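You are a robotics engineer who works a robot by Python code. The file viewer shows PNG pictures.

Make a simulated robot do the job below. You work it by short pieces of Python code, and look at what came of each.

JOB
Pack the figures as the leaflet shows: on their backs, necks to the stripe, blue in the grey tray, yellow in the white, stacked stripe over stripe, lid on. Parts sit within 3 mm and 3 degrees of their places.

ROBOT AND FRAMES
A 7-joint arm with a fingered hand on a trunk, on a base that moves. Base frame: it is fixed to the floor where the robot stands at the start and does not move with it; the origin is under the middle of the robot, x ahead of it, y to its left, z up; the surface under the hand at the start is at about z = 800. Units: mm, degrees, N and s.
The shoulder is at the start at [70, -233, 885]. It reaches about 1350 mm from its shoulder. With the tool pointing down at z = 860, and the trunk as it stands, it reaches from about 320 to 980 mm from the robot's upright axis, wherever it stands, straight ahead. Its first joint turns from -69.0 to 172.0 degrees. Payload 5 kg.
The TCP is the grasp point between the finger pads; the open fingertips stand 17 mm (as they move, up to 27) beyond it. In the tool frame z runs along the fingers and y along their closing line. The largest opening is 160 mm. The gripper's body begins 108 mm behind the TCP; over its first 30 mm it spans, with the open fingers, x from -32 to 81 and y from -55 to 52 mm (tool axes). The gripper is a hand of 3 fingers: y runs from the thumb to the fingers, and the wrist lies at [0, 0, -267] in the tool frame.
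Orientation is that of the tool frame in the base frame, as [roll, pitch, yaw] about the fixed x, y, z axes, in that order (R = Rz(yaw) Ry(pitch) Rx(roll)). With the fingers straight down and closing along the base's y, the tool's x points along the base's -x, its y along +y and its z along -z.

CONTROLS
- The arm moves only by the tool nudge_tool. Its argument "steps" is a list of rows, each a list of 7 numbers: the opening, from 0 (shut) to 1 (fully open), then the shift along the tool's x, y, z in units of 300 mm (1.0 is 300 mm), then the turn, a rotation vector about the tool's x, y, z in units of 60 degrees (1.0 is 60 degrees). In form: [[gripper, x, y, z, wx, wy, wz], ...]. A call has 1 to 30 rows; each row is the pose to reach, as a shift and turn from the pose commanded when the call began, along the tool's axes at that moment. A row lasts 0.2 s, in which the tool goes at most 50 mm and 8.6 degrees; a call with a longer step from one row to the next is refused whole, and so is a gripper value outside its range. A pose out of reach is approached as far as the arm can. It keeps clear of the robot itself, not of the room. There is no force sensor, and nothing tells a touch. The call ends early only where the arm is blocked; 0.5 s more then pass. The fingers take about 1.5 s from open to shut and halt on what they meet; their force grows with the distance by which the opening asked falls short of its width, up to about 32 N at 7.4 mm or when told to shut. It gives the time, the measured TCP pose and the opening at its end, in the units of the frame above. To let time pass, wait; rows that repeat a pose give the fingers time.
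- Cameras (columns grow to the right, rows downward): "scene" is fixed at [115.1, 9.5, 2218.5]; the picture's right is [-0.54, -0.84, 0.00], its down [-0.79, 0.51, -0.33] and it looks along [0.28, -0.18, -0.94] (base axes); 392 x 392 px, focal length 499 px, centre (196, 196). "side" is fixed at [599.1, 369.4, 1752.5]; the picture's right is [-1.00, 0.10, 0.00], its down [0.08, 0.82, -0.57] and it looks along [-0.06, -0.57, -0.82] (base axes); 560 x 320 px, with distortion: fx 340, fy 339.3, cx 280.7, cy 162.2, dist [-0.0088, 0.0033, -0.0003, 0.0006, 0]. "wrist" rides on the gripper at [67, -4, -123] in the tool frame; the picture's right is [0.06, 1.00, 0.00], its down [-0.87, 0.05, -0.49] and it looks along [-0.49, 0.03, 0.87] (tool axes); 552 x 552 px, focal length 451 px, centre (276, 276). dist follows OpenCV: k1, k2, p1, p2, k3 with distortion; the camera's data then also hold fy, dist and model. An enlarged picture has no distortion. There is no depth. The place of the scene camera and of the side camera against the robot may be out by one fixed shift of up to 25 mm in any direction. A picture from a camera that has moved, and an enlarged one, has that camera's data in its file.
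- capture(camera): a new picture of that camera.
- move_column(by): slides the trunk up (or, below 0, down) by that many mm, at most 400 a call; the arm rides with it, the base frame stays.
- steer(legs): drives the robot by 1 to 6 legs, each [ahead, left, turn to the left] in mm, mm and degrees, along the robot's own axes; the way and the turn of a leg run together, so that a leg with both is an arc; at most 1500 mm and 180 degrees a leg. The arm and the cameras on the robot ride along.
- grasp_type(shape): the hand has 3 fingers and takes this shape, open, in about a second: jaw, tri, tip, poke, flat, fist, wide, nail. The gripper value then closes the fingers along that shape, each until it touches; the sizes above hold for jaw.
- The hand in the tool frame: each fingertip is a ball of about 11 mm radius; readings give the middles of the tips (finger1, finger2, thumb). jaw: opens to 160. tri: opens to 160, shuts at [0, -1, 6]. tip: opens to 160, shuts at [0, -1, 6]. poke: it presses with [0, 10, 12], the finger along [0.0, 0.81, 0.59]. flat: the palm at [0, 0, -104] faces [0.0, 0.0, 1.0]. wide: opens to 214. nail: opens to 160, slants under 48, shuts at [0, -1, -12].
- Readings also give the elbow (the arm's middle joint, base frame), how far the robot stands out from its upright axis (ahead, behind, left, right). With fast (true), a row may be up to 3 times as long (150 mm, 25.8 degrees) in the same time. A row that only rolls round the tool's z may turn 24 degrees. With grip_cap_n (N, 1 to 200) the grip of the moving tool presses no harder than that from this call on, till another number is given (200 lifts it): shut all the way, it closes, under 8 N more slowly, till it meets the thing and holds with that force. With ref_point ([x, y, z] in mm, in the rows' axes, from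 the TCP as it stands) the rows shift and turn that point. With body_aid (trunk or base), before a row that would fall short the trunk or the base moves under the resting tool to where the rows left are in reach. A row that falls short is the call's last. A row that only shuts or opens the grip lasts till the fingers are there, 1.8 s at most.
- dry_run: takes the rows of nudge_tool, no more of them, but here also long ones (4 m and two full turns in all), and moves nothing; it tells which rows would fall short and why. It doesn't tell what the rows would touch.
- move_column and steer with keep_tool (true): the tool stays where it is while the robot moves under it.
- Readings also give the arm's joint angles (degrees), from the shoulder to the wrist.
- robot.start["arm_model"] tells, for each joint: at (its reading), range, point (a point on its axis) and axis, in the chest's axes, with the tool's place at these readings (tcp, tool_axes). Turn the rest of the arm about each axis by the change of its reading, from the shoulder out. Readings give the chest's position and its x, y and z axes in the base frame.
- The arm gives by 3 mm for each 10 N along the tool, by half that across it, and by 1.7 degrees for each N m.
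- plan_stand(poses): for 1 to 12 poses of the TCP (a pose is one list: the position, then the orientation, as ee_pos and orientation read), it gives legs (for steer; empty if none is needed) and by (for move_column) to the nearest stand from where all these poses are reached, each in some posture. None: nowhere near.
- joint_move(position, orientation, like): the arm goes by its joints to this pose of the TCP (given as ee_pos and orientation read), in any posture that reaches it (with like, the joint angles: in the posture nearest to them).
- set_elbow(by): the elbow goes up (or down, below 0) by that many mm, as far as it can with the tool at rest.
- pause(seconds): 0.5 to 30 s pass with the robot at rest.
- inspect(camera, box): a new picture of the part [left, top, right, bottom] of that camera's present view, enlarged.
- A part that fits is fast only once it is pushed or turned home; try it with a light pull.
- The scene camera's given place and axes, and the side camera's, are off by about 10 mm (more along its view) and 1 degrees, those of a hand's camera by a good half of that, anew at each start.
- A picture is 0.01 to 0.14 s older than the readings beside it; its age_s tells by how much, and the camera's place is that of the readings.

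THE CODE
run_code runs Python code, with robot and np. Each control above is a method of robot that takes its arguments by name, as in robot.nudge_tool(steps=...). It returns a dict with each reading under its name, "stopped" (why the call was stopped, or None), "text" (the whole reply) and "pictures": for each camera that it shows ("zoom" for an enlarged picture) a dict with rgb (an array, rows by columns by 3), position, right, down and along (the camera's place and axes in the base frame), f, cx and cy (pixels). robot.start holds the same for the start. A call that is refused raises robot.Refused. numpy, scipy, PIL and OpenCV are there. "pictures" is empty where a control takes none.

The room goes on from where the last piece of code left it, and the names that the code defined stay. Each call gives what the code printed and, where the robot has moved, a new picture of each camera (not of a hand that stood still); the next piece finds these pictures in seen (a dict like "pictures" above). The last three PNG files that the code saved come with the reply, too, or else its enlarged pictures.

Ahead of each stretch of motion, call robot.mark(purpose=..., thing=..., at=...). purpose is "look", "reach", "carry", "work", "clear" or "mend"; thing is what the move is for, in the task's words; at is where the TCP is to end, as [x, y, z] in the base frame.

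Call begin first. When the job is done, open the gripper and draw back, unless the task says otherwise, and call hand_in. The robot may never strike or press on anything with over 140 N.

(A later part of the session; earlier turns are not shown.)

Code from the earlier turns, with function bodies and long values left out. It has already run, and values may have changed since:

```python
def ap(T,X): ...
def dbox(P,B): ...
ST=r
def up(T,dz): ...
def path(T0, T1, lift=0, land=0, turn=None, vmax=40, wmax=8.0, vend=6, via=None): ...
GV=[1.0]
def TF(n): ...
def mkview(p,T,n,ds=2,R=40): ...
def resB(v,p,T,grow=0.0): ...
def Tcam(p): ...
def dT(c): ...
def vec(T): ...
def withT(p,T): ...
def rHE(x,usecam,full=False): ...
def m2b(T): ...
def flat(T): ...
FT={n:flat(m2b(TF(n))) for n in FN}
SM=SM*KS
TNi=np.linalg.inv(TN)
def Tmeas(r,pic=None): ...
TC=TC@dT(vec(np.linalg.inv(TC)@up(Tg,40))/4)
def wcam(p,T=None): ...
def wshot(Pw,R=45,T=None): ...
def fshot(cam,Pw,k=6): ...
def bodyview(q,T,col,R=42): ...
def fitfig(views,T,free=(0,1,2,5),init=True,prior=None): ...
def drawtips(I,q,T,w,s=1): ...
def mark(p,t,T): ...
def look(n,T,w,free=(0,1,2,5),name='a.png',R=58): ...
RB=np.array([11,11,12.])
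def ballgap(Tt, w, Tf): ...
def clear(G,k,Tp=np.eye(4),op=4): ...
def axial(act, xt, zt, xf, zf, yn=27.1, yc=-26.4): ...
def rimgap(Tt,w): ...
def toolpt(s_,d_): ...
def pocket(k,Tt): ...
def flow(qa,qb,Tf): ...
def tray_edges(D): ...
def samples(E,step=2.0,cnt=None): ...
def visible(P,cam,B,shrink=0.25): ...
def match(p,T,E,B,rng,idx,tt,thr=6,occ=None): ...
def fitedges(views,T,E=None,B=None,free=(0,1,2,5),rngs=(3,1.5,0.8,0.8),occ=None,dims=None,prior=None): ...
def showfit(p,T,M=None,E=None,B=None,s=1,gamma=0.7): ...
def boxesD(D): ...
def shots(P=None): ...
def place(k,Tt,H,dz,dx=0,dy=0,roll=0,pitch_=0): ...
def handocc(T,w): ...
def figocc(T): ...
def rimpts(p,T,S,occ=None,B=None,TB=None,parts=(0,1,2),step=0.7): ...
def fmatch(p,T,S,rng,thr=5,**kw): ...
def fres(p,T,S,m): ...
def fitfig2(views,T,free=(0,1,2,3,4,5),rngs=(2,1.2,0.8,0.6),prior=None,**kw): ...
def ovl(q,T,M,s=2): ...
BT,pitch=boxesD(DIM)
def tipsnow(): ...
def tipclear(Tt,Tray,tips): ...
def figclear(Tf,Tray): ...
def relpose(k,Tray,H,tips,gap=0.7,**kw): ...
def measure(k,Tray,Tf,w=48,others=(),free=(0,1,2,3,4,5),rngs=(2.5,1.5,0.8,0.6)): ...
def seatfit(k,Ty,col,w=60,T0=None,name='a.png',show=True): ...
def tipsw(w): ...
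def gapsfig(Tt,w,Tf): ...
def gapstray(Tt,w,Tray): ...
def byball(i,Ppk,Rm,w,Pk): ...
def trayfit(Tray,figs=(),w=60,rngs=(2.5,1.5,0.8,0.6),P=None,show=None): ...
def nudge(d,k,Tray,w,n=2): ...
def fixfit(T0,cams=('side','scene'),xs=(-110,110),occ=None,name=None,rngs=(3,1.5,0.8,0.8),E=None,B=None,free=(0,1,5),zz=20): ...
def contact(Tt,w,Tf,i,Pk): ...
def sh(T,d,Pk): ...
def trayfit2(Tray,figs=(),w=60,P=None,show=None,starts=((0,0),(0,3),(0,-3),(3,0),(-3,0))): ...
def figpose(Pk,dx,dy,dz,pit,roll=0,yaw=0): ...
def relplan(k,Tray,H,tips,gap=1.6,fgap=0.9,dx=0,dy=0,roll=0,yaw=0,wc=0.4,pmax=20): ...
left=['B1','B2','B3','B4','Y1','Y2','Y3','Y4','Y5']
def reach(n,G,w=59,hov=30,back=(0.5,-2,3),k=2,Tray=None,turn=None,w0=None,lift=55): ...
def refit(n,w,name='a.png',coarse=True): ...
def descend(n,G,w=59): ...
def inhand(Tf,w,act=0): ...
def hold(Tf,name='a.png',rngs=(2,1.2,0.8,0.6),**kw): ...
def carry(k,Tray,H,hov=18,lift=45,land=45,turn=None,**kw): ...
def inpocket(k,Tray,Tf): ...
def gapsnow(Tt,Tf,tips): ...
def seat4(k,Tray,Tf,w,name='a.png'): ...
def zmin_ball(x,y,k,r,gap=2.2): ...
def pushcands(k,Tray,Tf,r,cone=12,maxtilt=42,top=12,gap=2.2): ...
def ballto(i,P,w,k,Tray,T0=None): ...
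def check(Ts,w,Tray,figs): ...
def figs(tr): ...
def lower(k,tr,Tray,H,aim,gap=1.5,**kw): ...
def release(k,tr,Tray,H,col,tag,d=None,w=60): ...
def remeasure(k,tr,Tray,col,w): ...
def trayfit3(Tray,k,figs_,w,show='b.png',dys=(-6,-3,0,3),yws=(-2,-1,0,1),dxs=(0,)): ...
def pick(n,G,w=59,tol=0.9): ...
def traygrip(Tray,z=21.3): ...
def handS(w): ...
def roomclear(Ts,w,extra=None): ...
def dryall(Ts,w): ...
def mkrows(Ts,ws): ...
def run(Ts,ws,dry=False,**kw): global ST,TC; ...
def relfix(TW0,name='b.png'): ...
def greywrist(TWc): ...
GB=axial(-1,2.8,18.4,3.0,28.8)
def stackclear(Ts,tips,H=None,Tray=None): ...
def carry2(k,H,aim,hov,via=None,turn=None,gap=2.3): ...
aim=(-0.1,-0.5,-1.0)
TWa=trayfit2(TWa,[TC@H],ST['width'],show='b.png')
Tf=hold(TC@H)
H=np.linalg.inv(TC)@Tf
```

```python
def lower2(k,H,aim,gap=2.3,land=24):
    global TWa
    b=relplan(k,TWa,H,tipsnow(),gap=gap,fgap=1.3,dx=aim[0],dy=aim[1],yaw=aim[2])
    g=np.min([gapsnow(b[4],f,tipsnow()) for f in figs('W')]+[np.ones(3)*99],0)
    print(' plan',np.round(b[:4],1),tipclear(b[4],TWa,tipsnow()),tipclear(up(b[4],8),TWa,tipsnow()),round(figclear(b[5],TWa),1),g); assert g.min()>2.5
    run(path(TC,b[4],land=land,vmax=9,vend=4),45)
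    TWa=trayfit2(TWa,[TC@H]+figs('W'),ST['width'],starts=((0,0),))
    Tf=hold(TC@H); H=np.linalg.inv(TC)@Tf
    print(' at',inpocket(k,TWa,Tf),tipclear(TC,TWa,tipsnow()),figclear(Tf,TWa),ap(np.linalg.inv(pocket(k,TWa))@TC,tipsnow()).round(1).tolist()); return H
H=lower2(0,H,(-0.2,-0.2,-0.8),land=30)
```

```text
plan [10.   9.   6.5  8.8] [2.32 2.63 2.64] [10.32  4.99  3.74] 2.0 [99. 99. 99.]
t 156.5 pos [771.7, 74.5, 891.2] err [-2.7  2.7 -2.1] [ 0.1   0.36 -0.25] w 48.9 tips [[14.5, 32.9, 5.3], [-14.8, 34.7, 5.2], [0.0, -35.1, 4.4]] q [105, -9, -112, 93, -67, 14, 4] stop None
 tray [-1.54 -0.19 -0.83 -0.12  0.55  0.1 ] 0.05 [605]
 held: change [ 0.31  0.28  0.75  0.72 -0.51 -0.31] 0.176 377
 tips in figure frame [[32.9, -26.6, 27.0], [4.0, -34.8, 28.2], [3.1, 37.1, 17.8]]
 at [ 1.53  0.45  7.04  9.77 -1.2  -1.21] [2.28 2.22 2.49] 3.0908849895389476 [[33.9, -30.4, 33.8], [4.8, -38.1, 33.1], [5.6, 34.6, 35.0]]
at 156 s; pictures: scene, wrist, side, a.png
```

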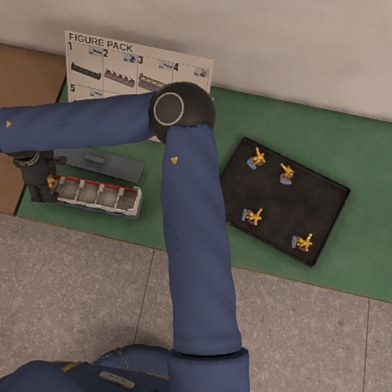

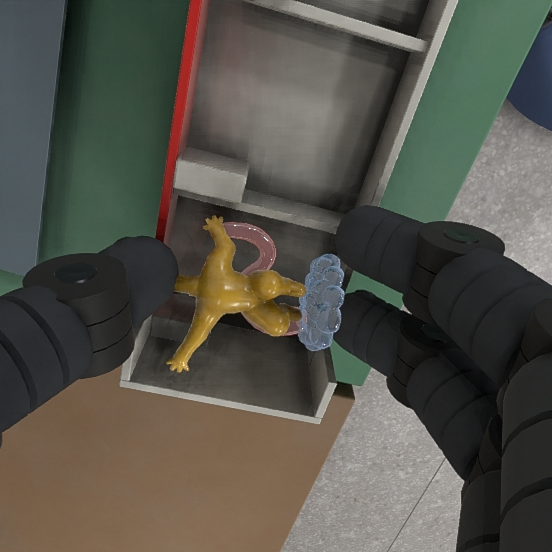

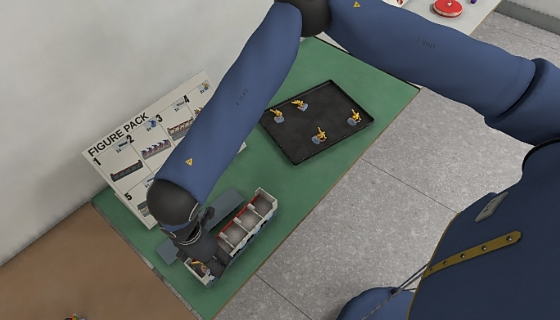

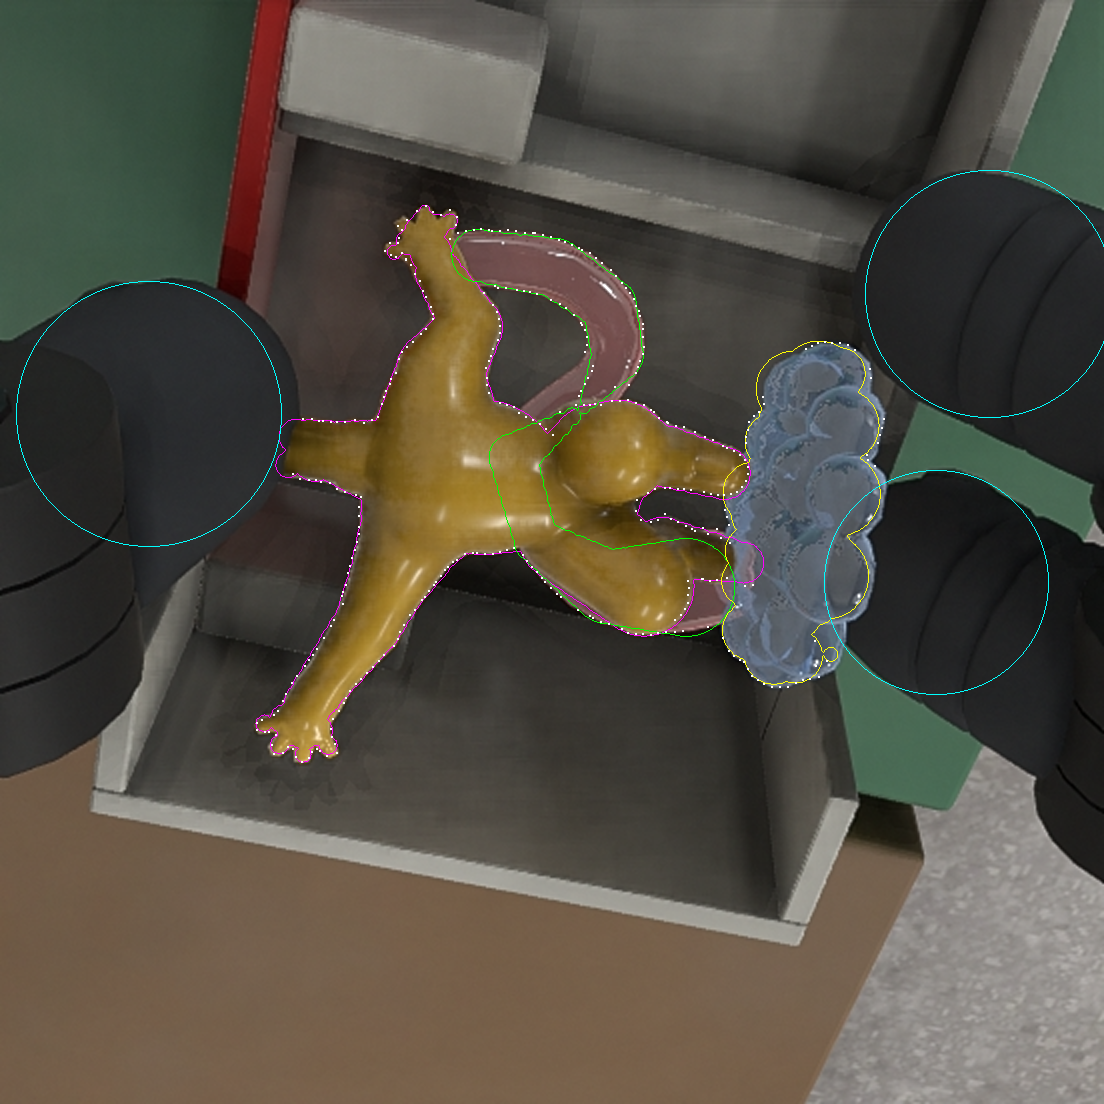

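```python
TWa,T=release(0,'W',TWa,H,'Y','B',d=(-2.0,-1.3,0.2))
```

```text
t 156.9 pos [771.6, 77.2, 890.3] err [-3.3  3.1 -3.2] [ 0.1   0.36 -0.25] w 48.9 tips [[14.5, 32.9, 5.3], [-14.8, 34.7, 5.2], [0.0, -35.1, 4.4]] q [105, -9, -112, 92, -67, 14, 4] stop None
 tray [-0.02  0.2   0.74 -0.03  0.01 -0.01] 0.05 [578]
 release at [-0.45 -1.07  6.47  9.79 -1.21 -1.2 ] [1.72 2.24 1.93]
t 158.1 pos [771.6, 77.0, 890.4] err [-3.3  2.9 -3.1] [ 0.1   0.36 -0.25] w 60.2 tips [[15.0, 39.9, 6.3], [-14.8, 39.5, 6.6], [-0.2, -42.5, 5.7]] q [105, -9, -112, 92, -67, 14, 4] stop None
 tray [ 0.15  0.38  0.04 -0.07 -0.06  0.04] 0.05 [643]
 pocket 0 (0, 1, 2, 3, 4, 5) [ 0.92  3.72  0.43 -1.17 -0.26  2.21] 0.182 429
 pocket 0 (0, 1, 2, 5) [ 0.84  3.71  0.23 -0.    0.    1.65] 0.185 427
 pocket 0 (0, 1, 5) [ 1.03  3.69  0.65 -0.    0.    1.66] 0.182 424
 base landed [ 1.36  3.64  0.13 -0.    0.    1.62] centre [ 0.8   3.7   0.13 -0.    0.    1.62]
at 158 s; pictures: scene, wrist, side, a.png
```

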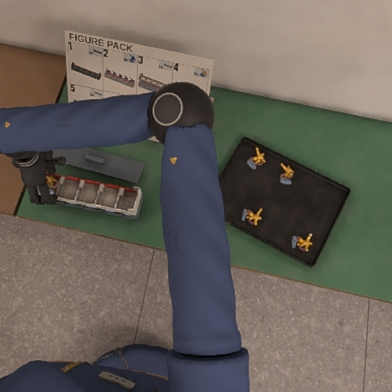

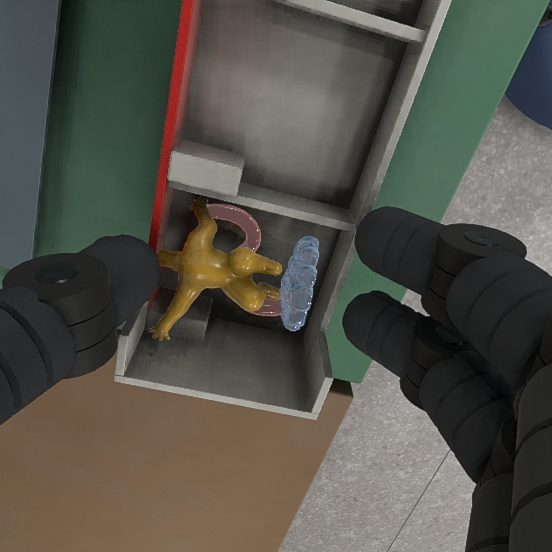

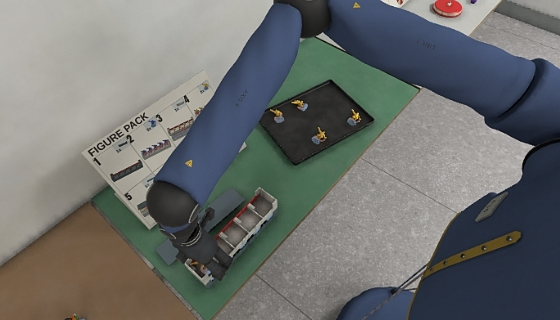

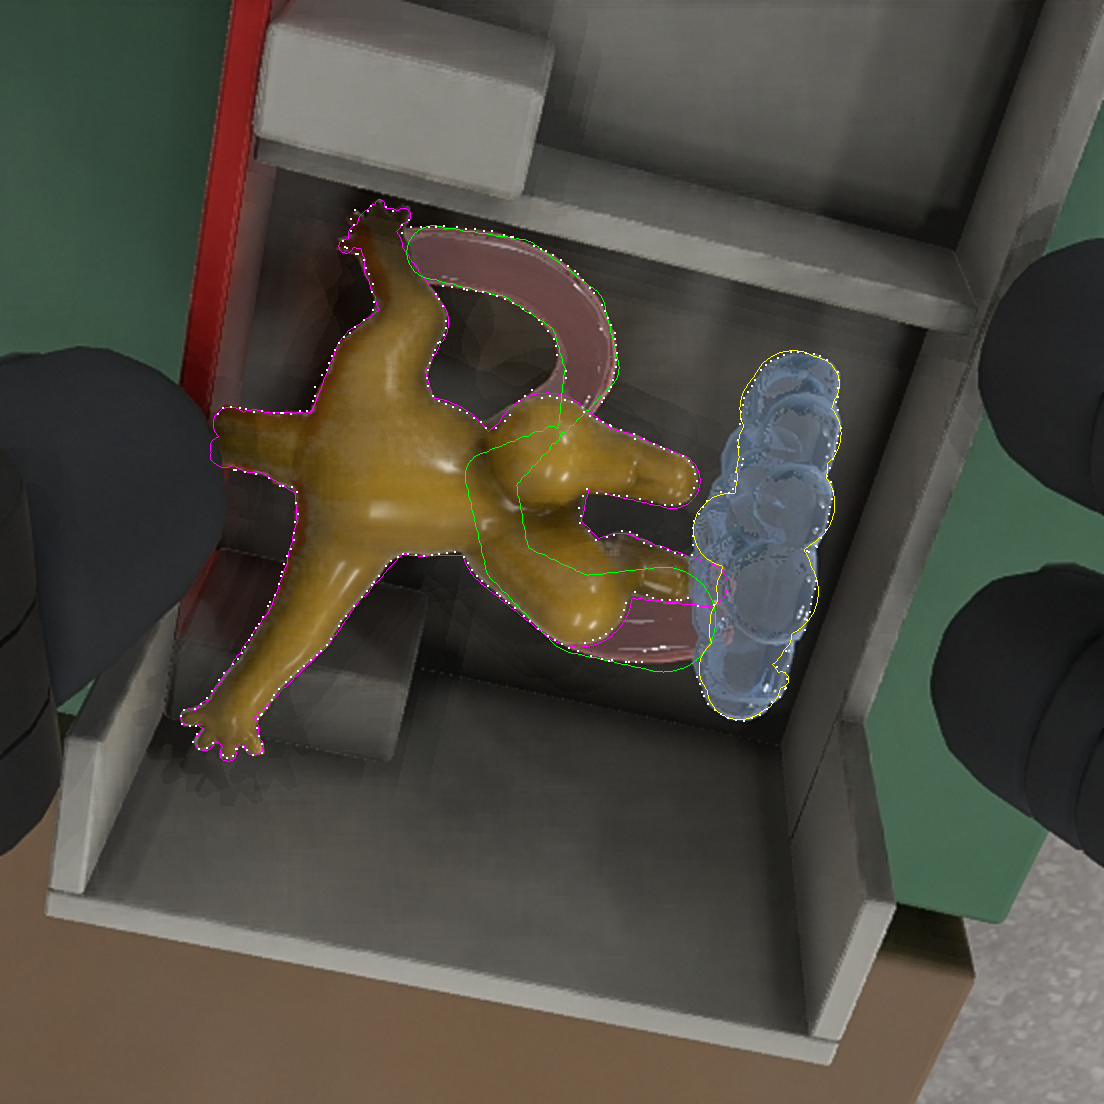

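```python
c12=pushcands(0,TWa,T,12,top=16,gap=2.4,cone=16,maxtilt=46)
print(ap(np.linalg.inv(pocket(0,TWa))@TC,tipsw(60)))
```

```text
error now [0.8  3.7  1.62]
2.04 ball [20.  15.  31.7] u [-1.85 -2.87] left [-1.24  1.14 -0.18] n [-0.51 -0.76 -0.41] da -5 p [13.9  5.9 26.8]
2.06 ball [19.  15.  32.2] u [-1.46 -2.79] left [-0.9   1.28 -0.59] n [-0.46 -0.77 -0.44] da -5 p [13.5  5.7 26.9]
2.13 ball [21.  13.  32.7] u [-1.9  -2.71] left [-1.28  1.31 -0.22] n [-0.58 -0.66 -0.48] da 0 p [14.   5.1 27. ]
2.19 ball [20.  14.  33.1] u [-1.27 -2.59] left [-0.71  1.53 -0.77] n [-0.51 -0.7  -0.49] da 0 p [13.9  5.6 27.2]
2.36 ball [21.  12.  34.1] u [-2.19 -2.64] left [-1.51  1.31  0.23] n [-0.58 -0.59 -0.56] da 0 p [14.   4.9 27.4]
2.37 ball [22.  12.  33.5] u [-1.71 -2.57] left [-1.11  1.52 -0.47] n [-0.63 -0.58 -0.51] da 5 p [14.4  5.  27.3]
2.45 ball [22.  11.  33.5] u [-2.09 -2.56] left [-1.43  1.44 -0.04] n [-0.65 -0.54 -0.53] da 5 p [14.2  4.5 27.1]
2.5 ball [22.  11.  34.9] u [-2.05 -2.56] left [-1.41  1.46 -0.08] n [-0.62 -0.52 -0.59] da 5 p [14.5  4.8 27.8]
2.64 ball [22.  10.  34.9] u [-1.69 -2.44] left [-1.06  1.65 -0.53] n [-0.64 -0.47 -0.61] da 11 p [14.3  4.4 27.6]
2.64 ball [23.  10.  34.2] u [-1.91 -2.44] left [-1.27  1.63 -0.32] n [-0.69 -0.46 -0.56] da 11 p [14.7  4.4 27.5]
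2.83 ball [23.   9.  34.2] u [-1.59 -2.31] left [-0.96  1.81 -0.63] n [-0.71 -0.41 -0.57] da 16 p [14.5  4.  27.3]
2.91 ball [23.   8.  35.5] u [-1.97 -2.33] left [-1.31  1.74 -0.28] n [-0.69 -0.34 -0.64] da 16 p [14.7  3.9 27.9]
2.95 ball [24.   8.  34.7] u [-2.09 -2.27] left [-1.42  1.77 -0.12] n [-0.74 -0.34 -0.58] da 16 p [15.1  3.9 27.7]
3.17 ball [23.   7.  35.4] u [-2.37 -2.17] left [-1.65  1.75  0.43] n [-0.71 -0.29 -0.64] da 16 p [14.5  3.5 27.7]
3.25 ball [24.   7.  34.6] u [-2.41 -2.06] left [-1.68  1.84  0.6 ] n [-0.76 -0.29 -0.59] da 16 p [14.9  3.6 27.5]
3.8 ball [24.   6.  34.4] u [-2.33 -1.53] left [-1.54  2.2   1.45] n [-0.78 -0.23 -0.59] da 16 p [14.7  3.2 27.3]
[[ 33.12 -39.08  33.18]
 [  3.71 -44.94  32.48]
 [  2.26  38.78  34.61]]
at 158 s; pictures: none, as the robot has not moved
```

```python
Pk=pocket(0,TWa)
for x in (3,5,7,9,11):
    for y in np.arange(40,10,-0.2):
        t=ballto(2,(x,y,34.9),60,0,TWa); g,p,n=contact(t,60,T,2,Pk)
        if g<0: print(x,round(y,1),p.round(1),n.round(2),gapstray(t,60,TWa).round(1)); break
```

```text
3 29.2 [ 3.2 21.  26.1] [ 0.02 -0.68 -0.73] [ 8.6 12.9  1.7]
5 29.2 [ 4.  21.1 26.1] [-0.09 -0.68 -0.73] [ 8.6 12.9  2.5]
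7 28.8 [ 4.7 20.9 26.2] [-0.19 -0.66 -0.73] [ 8.9 13.3  2.6]
9 28.0 [ 5.4 20.6 26.1] [-0.3  -0.62 -0.73] [ 9.5 13.9  2.7]
11 26.8 [ 6.2 20.2 26.1] [-0.4  -0.55 -0.73] [10.4 15.   3. ]
at 158 s; pictures: none, as the robot has not moved
```

```python
w=60
pts=((4.8,36.5,35.6),(5.2,31.5,35.2),(5.2,28.5,34.9),(5.5,26.8,34.8),(5.8,25.3,34.8))
Ts=[ballto(2,p,w,0,TWa) for p in pts]; check(Ts,w,TWa,figs('W'))
assert min(gapstray(t,w,TWa).min() for t in Ts)>2.4
mark('work','yellow figure (centre it in its pocket)',Ts[-1])
run(Ts,w)
TWa,T=remeasure(0,'W',TWa,'Y',w)
```

```text
[[-80.0, -41.0, 34.0], [-110.0, -47.0, 33.0], [-111.0, 36.0, 36.0]] tray [4.5 7.5 3.3] figs [18.1 13.5  3. ]
[[-80.0, -46.0, 34.0], [-109.0, -52.0, 33.0], [-111.0, 31.0, 35.0]] tray [ 7.1 11.1  2.7] figs [21.8 18.4  1.1]
[[-80.0, -49.0, 33.0], [-109.0, -55.0, 33.0], [-111.0, 28.0, 35.0]] tray [ 9.1 13.5  2.6] figs [24.  21.4 -0.5]
[[-80.0, -51.0, 33.0], [-109.0, -57.0, 33.0], [-111.0, 27.0, 35.0]] tray [10.4 15.   2.9] figs [25.5 23.1 -1.6]
[[-79.0, -53.0, 33.0], [-109.0, -58.0, 33.0], [-110.0, 25.0, 35.0]] tray [11.6 16.3  3.4] figs [26.8 24.6 -2.4]
t 159.6 pos [762.7, 81.9, 890.8] err [-0.2  0.6 -2.9] [ 0.1   0.36 -0.25] w 59.8 tips [[15.0, 39.9, 6.3], [-14.8, 39.5, 6.6], [-0.2, -42.5, 5.7]] q [106, -9, -112, 94, -66, 13, 6] stop None
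 tray [ 0.33 -0.66 -0.66 -0.03  0.09  0.03] 0.06 [703]
 pocket 0 (0, 1, 2, 3, 4, 5) [ 0.44  1.47 -0.23 -0.58 -0.65  0.2 ] 0.184 344
 pocket 0 (0, 1, 2, 5) [ 0.42  1.45 -0.24  0.   -0.   -0.11] 0.184 348
 pocket 0 (0, 1, 5) [ 0.89  1.46  0.65  0.   -0.    0.06] 0.203 348
 centre [ 0.4   1.43 -0.31  0.   -0.   -0.21] gaps [24.79 21.71  0.03] [11.32 15.87  3.62]
at 160 s; pictures: scene, wrist, side, a.png
```

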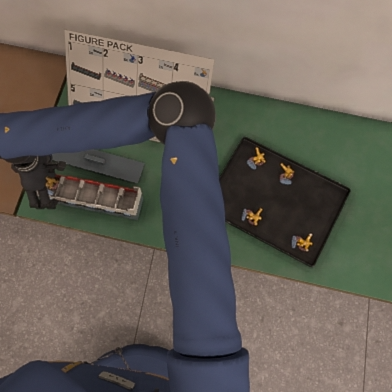

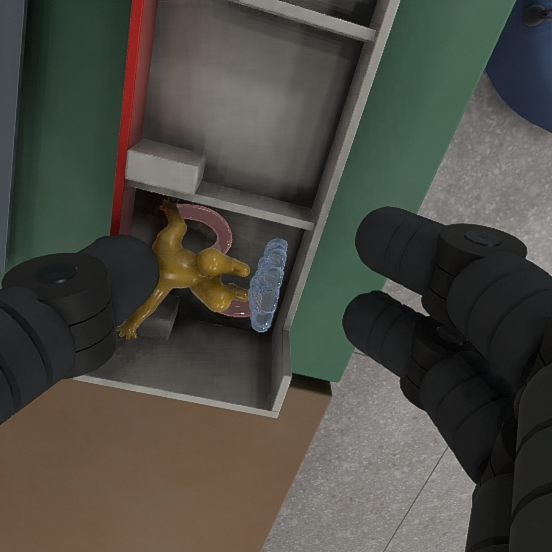

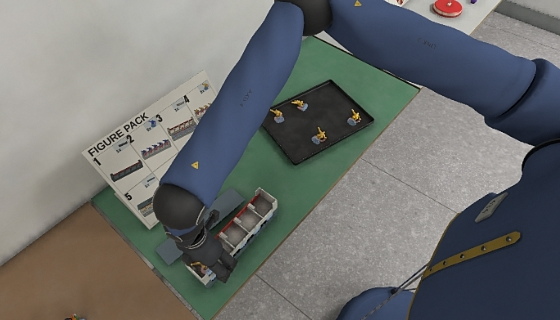

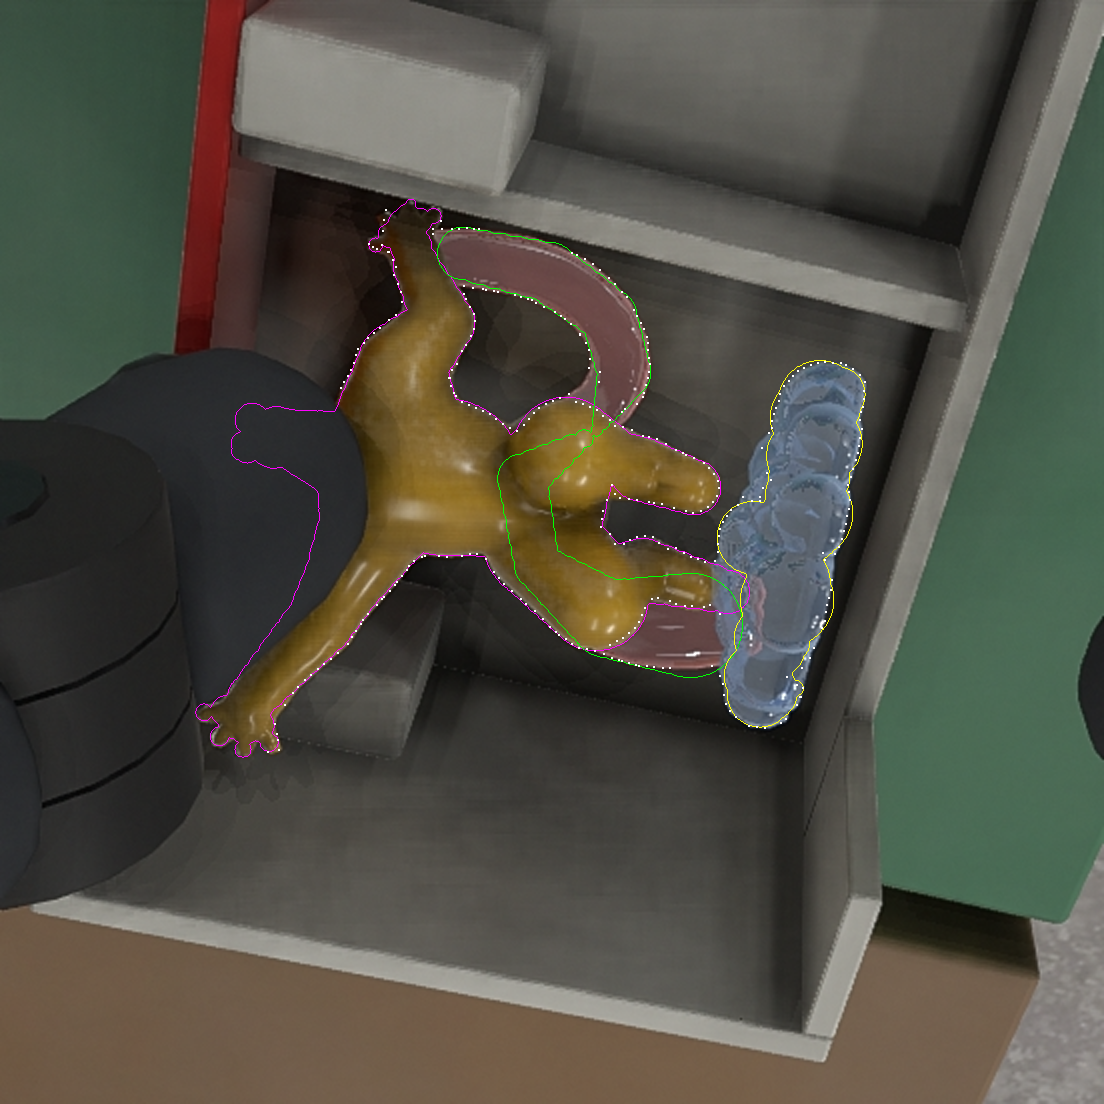

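```python
left.remove('Y3')
def reach2(n,Tg,back,w=59,hov=30,turn=None):
    Th=up(Tg,hov); w0=GV[0]; T1=sh(TC,back,TWa)
    mid=ap(TWa,[200,0,0])*0.6+Th[:3,3]*0.4; mid[2]=935
    Ts=[T1]+path(T1,Th,lift=945-T1[2,3],land=40,via=[mid],turn=turn,vend=6)
    ws=[w0 if i<5 else w for i in range(len(Ts))]
    a,f=stackclear(Ts,tipsw(w0)); l,wl=roomclear(Ts,w); assert l>25 and wl>20 and a.min()>2
    mark('reach','yellow figure',Tg); return run(Ts,ws)
def info(n,G,w=59):
    Tg=FT[n]@TNi@G['T']; print(min([(gapsfig(Tg,w,FT[m]).min().round(1),m) for m in left if m!=n]+[(99,'-')]),rimgap(Tg,w).reshape(-1,3).min(0))
GA4=axial(1,2.2,18.3,-1.2,28.6)
n='Y5'; reach2(n,FT[n]@TNi@GA4['T'],(0.3,2,3))
Tf,out=refit(n,59); FT[n]=Tf; info(n,GA4)
```

```text
tips to stack [6, 6, 20, 51, 52, 51, 50, 37, 22, 25, 28, 53, 86, 121, 158, 194, 232, 270, 309, 348, 385, 412, 423, 424, 424] min 4.4 figure min 4.4 
leaflet 208 wall 378 rows 25
t 165.6 pos [258.2, -440.8, 860.8] err [ 0.8  0.4 -0.5] [ 0.17 -0.15 -0.37] w 59.1 tips [[15.0, 39.9, 6.3], [-14.8, 39.5, 6.6], [0.0, -40.4, 5.0]] q [107, 73, -119, 121, -70, 2, 57] stop None
 coarse [-0.48 -0.2  -0.45] 0.14
  (0, 1, 2, 3, 4, 5) [-1.32 -0.5  -2.26 -1.11 -0.93 -0.04] 0.155 450
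  (0, 1, 5) [-0.64 -0.12  0.    0.    0.   -0.37] 0.224 455
  (0, 1, 2, 5) [-1.44 -0.26 -2.19  0.    0.   -0.54] 0.157 452
(np.float64(74.9), 'Y4') [24.43 53.34  6.05]
at 166 s; pictures: scene, wrist, side, a.png
```

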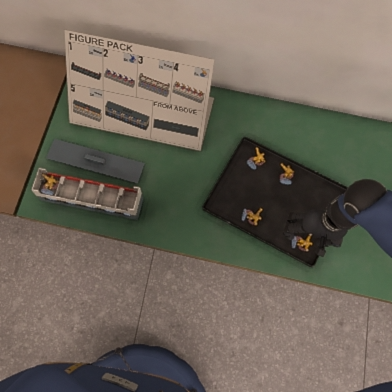

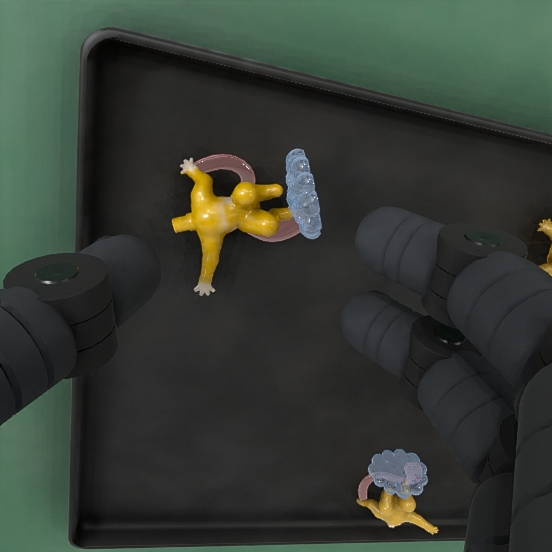

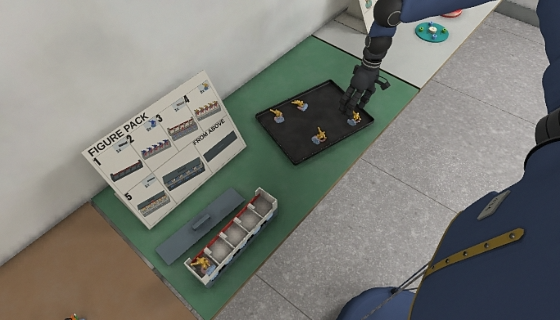

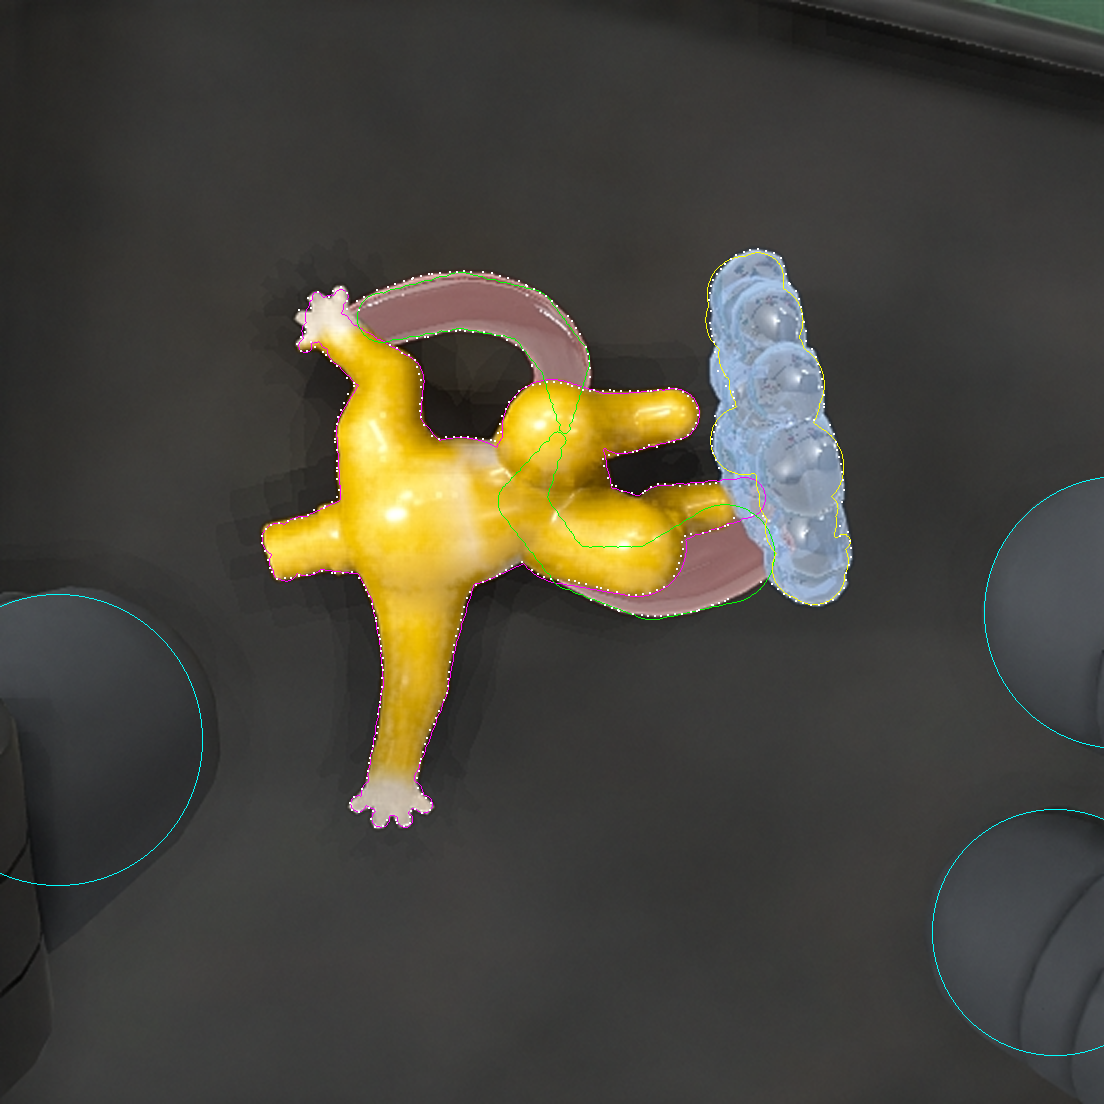

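```python
Tf=pick('Y5',GA4)
```

```text
t 166.7 pos [258.5, -440.3, 830.2] err [-0.   1.8  1.1] [ 0.27  0.06 -0.38] w 59.1 tips [[15.0, 39.9, 6.3], [-14.8, 39.5, 6.6], [0.0, -40.4, 5.0]] q [106, 73, -122, 120, -66, 0, 57] stop None
  (0, 1, 2, 3, 4, 5) [-0.19 -0.22 -0.26 -0.95 -0.92  0.37] 0.16 442
  (0, 1, 5) [-0.25 -0.03  0.    0.    0.   -0.19] 0.179 438
  (0, 1, 2, 5) [-0.4  -0.04 -0.32  0.    0.   -0.23] 0.171 435
 tips in figure frame [[-1.3, -40.2, 29.3], [-30.5, -33.1, 29.3], [3.1, 41.7, 18.2]]
 tips in figure frame [[-1.6, -40.4, 28.5], [-30.7, -33.0, 29.0], [3.5, 41.6, 18.8]]
t 168.0 pos [258.7, -440.2, 830.6] err [0.2 1.9 1.5] [ 0.27  0.06 -0.38] w 46.3 tips [[14.8, 37.1, 6.2], [-15.0, 31.7, 6.2], [-0.6, -34.0, 5.3]] q [106, 73, -122, 120, -66, 0, 57] stop None
 held: change [-0.07 -1.27 -0.08 -0.67 -1.21  0.75] 0.174 397
 tips in figure frame [[-0.7, -36.2, 28.4], [-28.5, -23.6, 28.3], [2.4, 37.2, 19.6]]
at 168 s; pictures: scene, wrist, side, a.png
```

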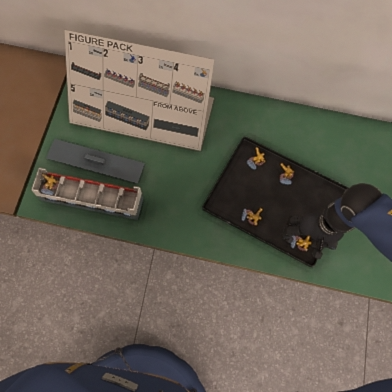

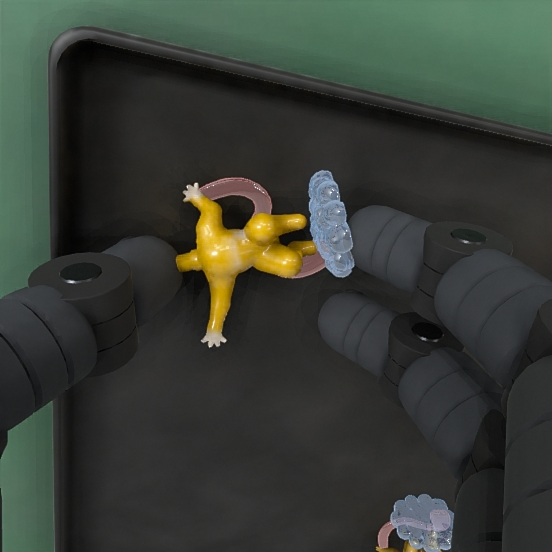

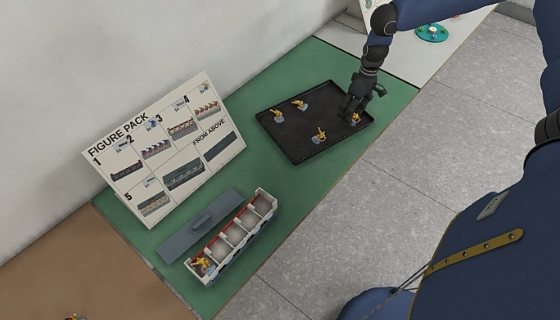

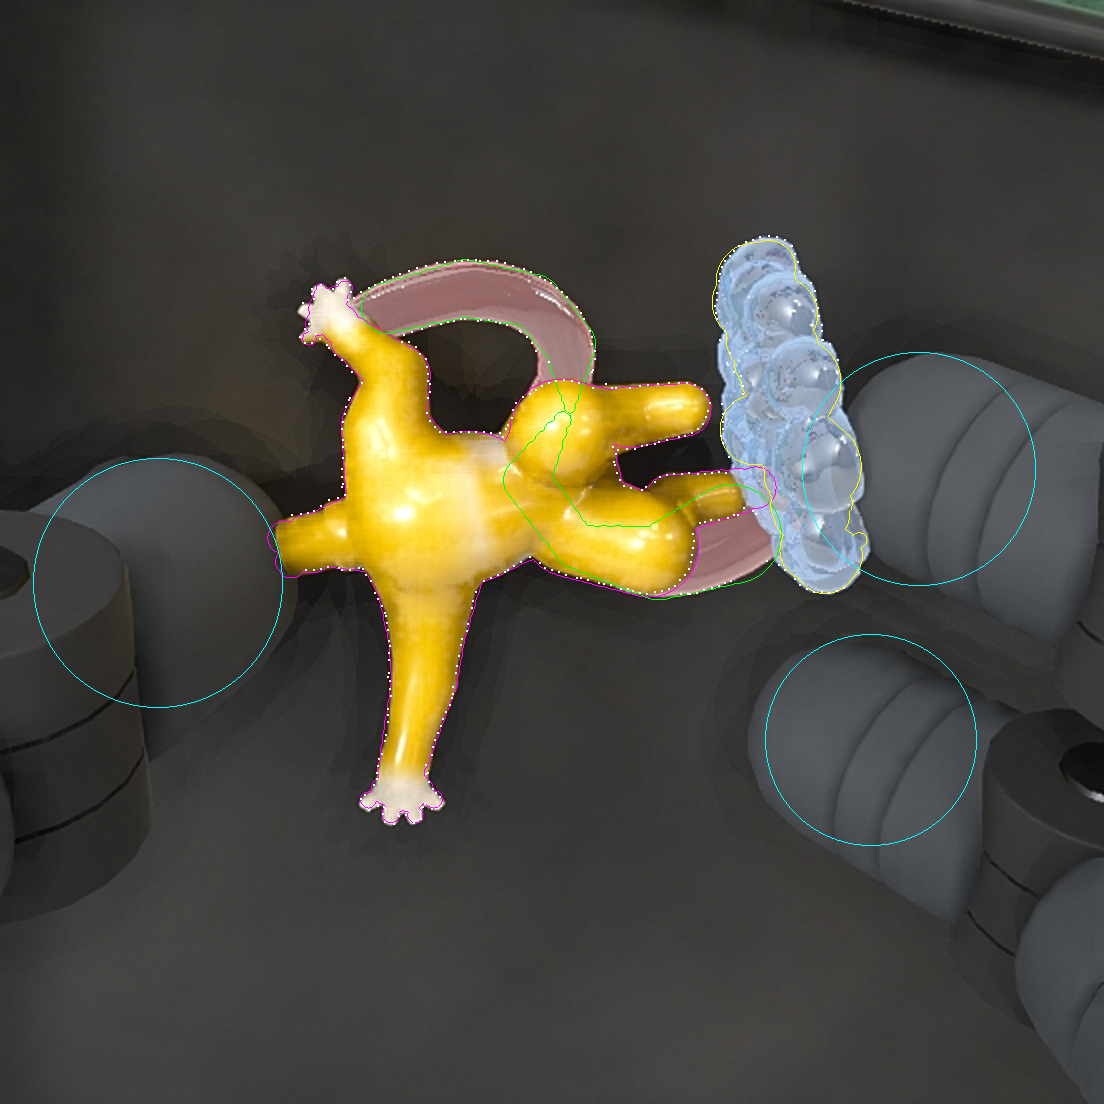

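```python
H=np.linalg.inv(TC)@Tf
aim=(-1.7,0,3.4)
b=carry2(4,H,aim,40,gap=2.1)
TWa=trayfit2(TWa,[TC@H]+figs('W'),ST['width'],show='b.png')
Tf=hold(TC@H); H=np.linalg.inv(TC)@Tf; print(' hover',inpocket(4,TWa,Tf))
```

```text
[12.5  6.   8.5 10.1] [2.91 5.66 2.16] [ 2.97 15.63  2.51] 3.091105318104544
 tips to stack [426, 426, 425, 396, 362, 329, 294, 259, 225, 192, 157, 124, 93, 66, 48, 45, 41, 36, 25, 20] min 19.8 figure min 9.3 [445, 445, 445, 414, 379, 343, 309, 275, 242, 209, 175, 141, 109, 77, 50, 32, 31, 26, 14, 9]
leaflet 212 wall 379 rows 20
t 172.9 pos [623.4, -74.8, 932.3] err [-1.5  3.  -1.7] [ 0.02  0.4  -0.17] w 45.5 tips [[15.2, 36.5, 6.9], [-15.1, 31.4, 7.3], [-0.6, -34.0, 5.3]] q [107, 16, -109, 114, -67, 10, 22] stop None
 tray [-0.57  1.48 -0.16  0.47  0.28  0.19] 0.07 [1342, 1220, 1009, 1018, 1035]
 held: change [-1.47 -0.24 -2.9   0.94 -0.55 -0.01] 0.195 375
 tips in figure frame [[1.1, -35.4, 31.7], [-26.7, -23.0, 31.8], [3.9, 37.3, 21.9]]
 hover [-2.98 -1.29 46.53  6.39 -0.75  3.18]
at 173 s; pictures: scene, wrist, side, b.png, a.png
```

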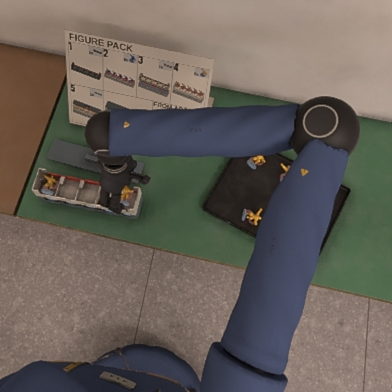

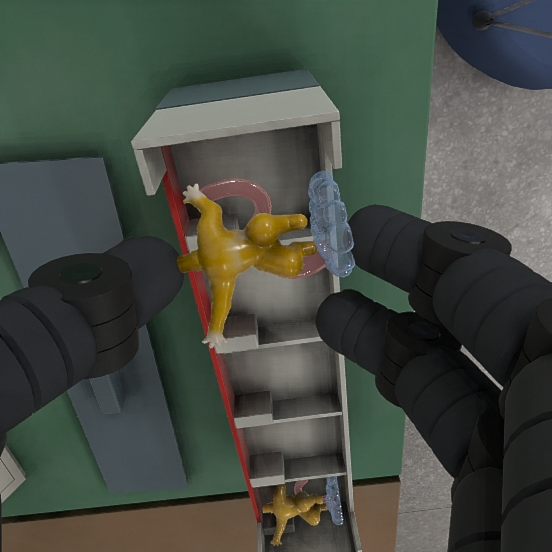

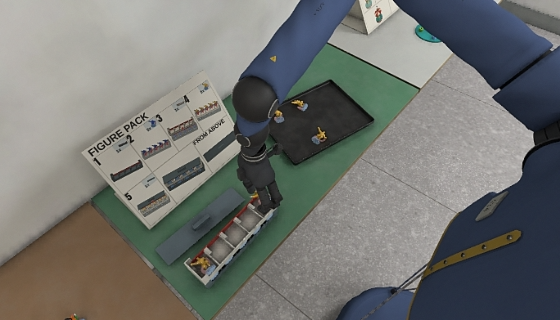

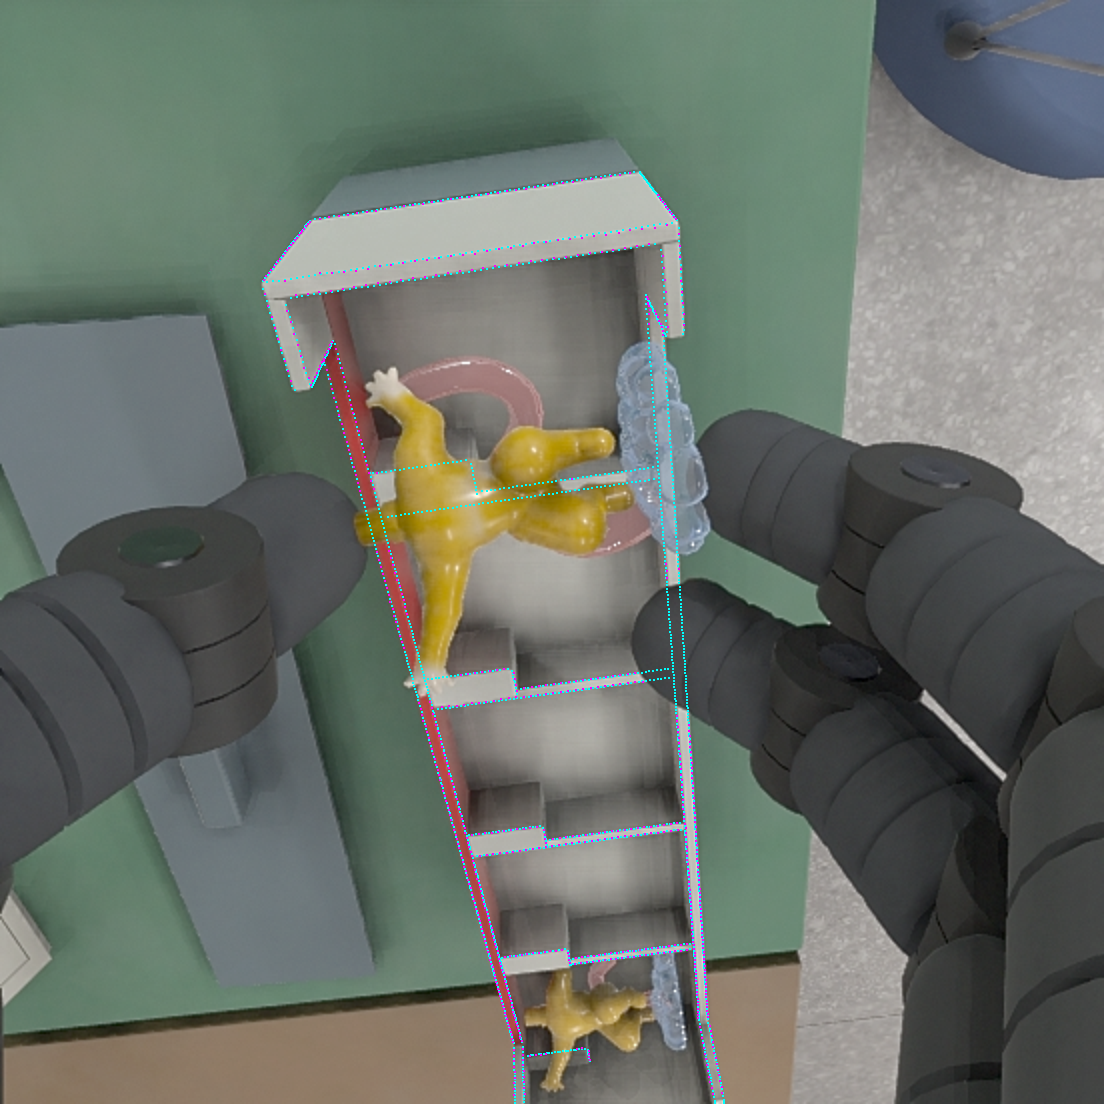

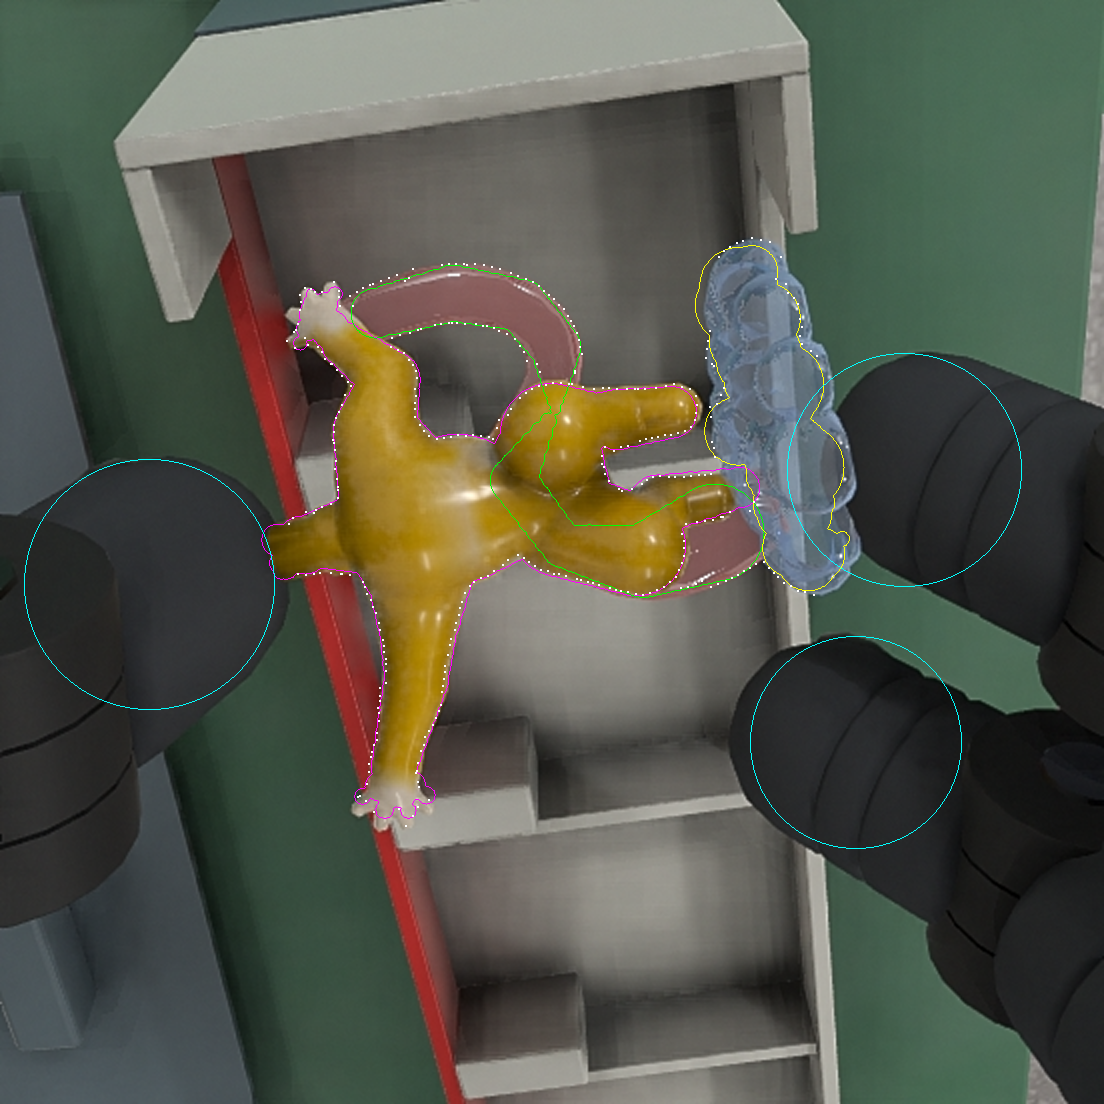

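```python
H=np.linalg.inv(b[4])@b[5]
def hold(Tf,name='a.png',rngs=(2,1.2,0.8,0.6),**kw):
    q=wshot(ap(Tf,[-2,-2,15]),52); w=ST['width']
    T2,x,e,M=fitfig2([q],Tf,occ=handocc(TC,w),rngs=rngs,**kw); print(' held: change',x,round(e,3),len(M[0]['idx'])); inhand(T2,None)
    drawtips(ovl(q,T2,M[0]),q,TC,w,2).save(name); return T2
Tf=hold(TC@H,rngs=(0.7,0.6,0.5),prior=[.5,.5,.3,.5,.5,.5]); H=np.linalg.inv(TC)@Tf; print(' hover',inpocket(4,TWa,Tf))
for a in ((-1.7,0,3.4),(-2,0,3.6),(-2.2,0,3.2),(-1.5,0,4)):
    b=relplan(4,TWa,H,tipsnow(),gap=2.1,fgap=1.3,dx=a[0],dy=a[1],yaw=a[2]); print(a,None if b is None else (np.round(b[:4],1),tipclear(b[4],TWa,tipsnow()),tipclear(up(b[4],8),TWa,tipsnow()),round(figclear(b[5],TWa),1)))
```

```text
held: change [-0.19  0.07 -0.13 -0.02  0.45  0.37] 0.134 363
 tips in figure frame [[-0.7, -35.7, 28.5], [-28.4, -23.2, 28.2], [2.8, 37.1, 19.8]]
 hover [-1.78 -1.56 49.59  5.55  0.34  3.62]
(-1.7, 0, 3.4) (array([16.1,  3. , 11.3, 12.1]), array([2.54, 8.69, 2.2 ]), array([ 2.64, 16.65,  2.34]), np.float64(3.7))
(-2, 0, 3.6) (array([12.2,  6. ,  8.3,  9.9]), array([3.  , 5.39, 2.19]), array([ 3.06, 13.37,  2.6 ]), np.float64(3.1))
(-2.2, 0, 3.2) (array([13.5,  5. ,  9.3, 10.6]), array([3.21, 6.49, 2.18]), array([ 3.27, 14.48,  2.48]), np.float64(3.2))
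(-1.5, 0, 4) (array([12.2,  6. ,  8.3,  9.9]), array([2.43, 5.38, 2.17]), array([ 2.49, 13.36,  2.52]), np.float64(3.0))
at 173 s; pictures: a.png
```

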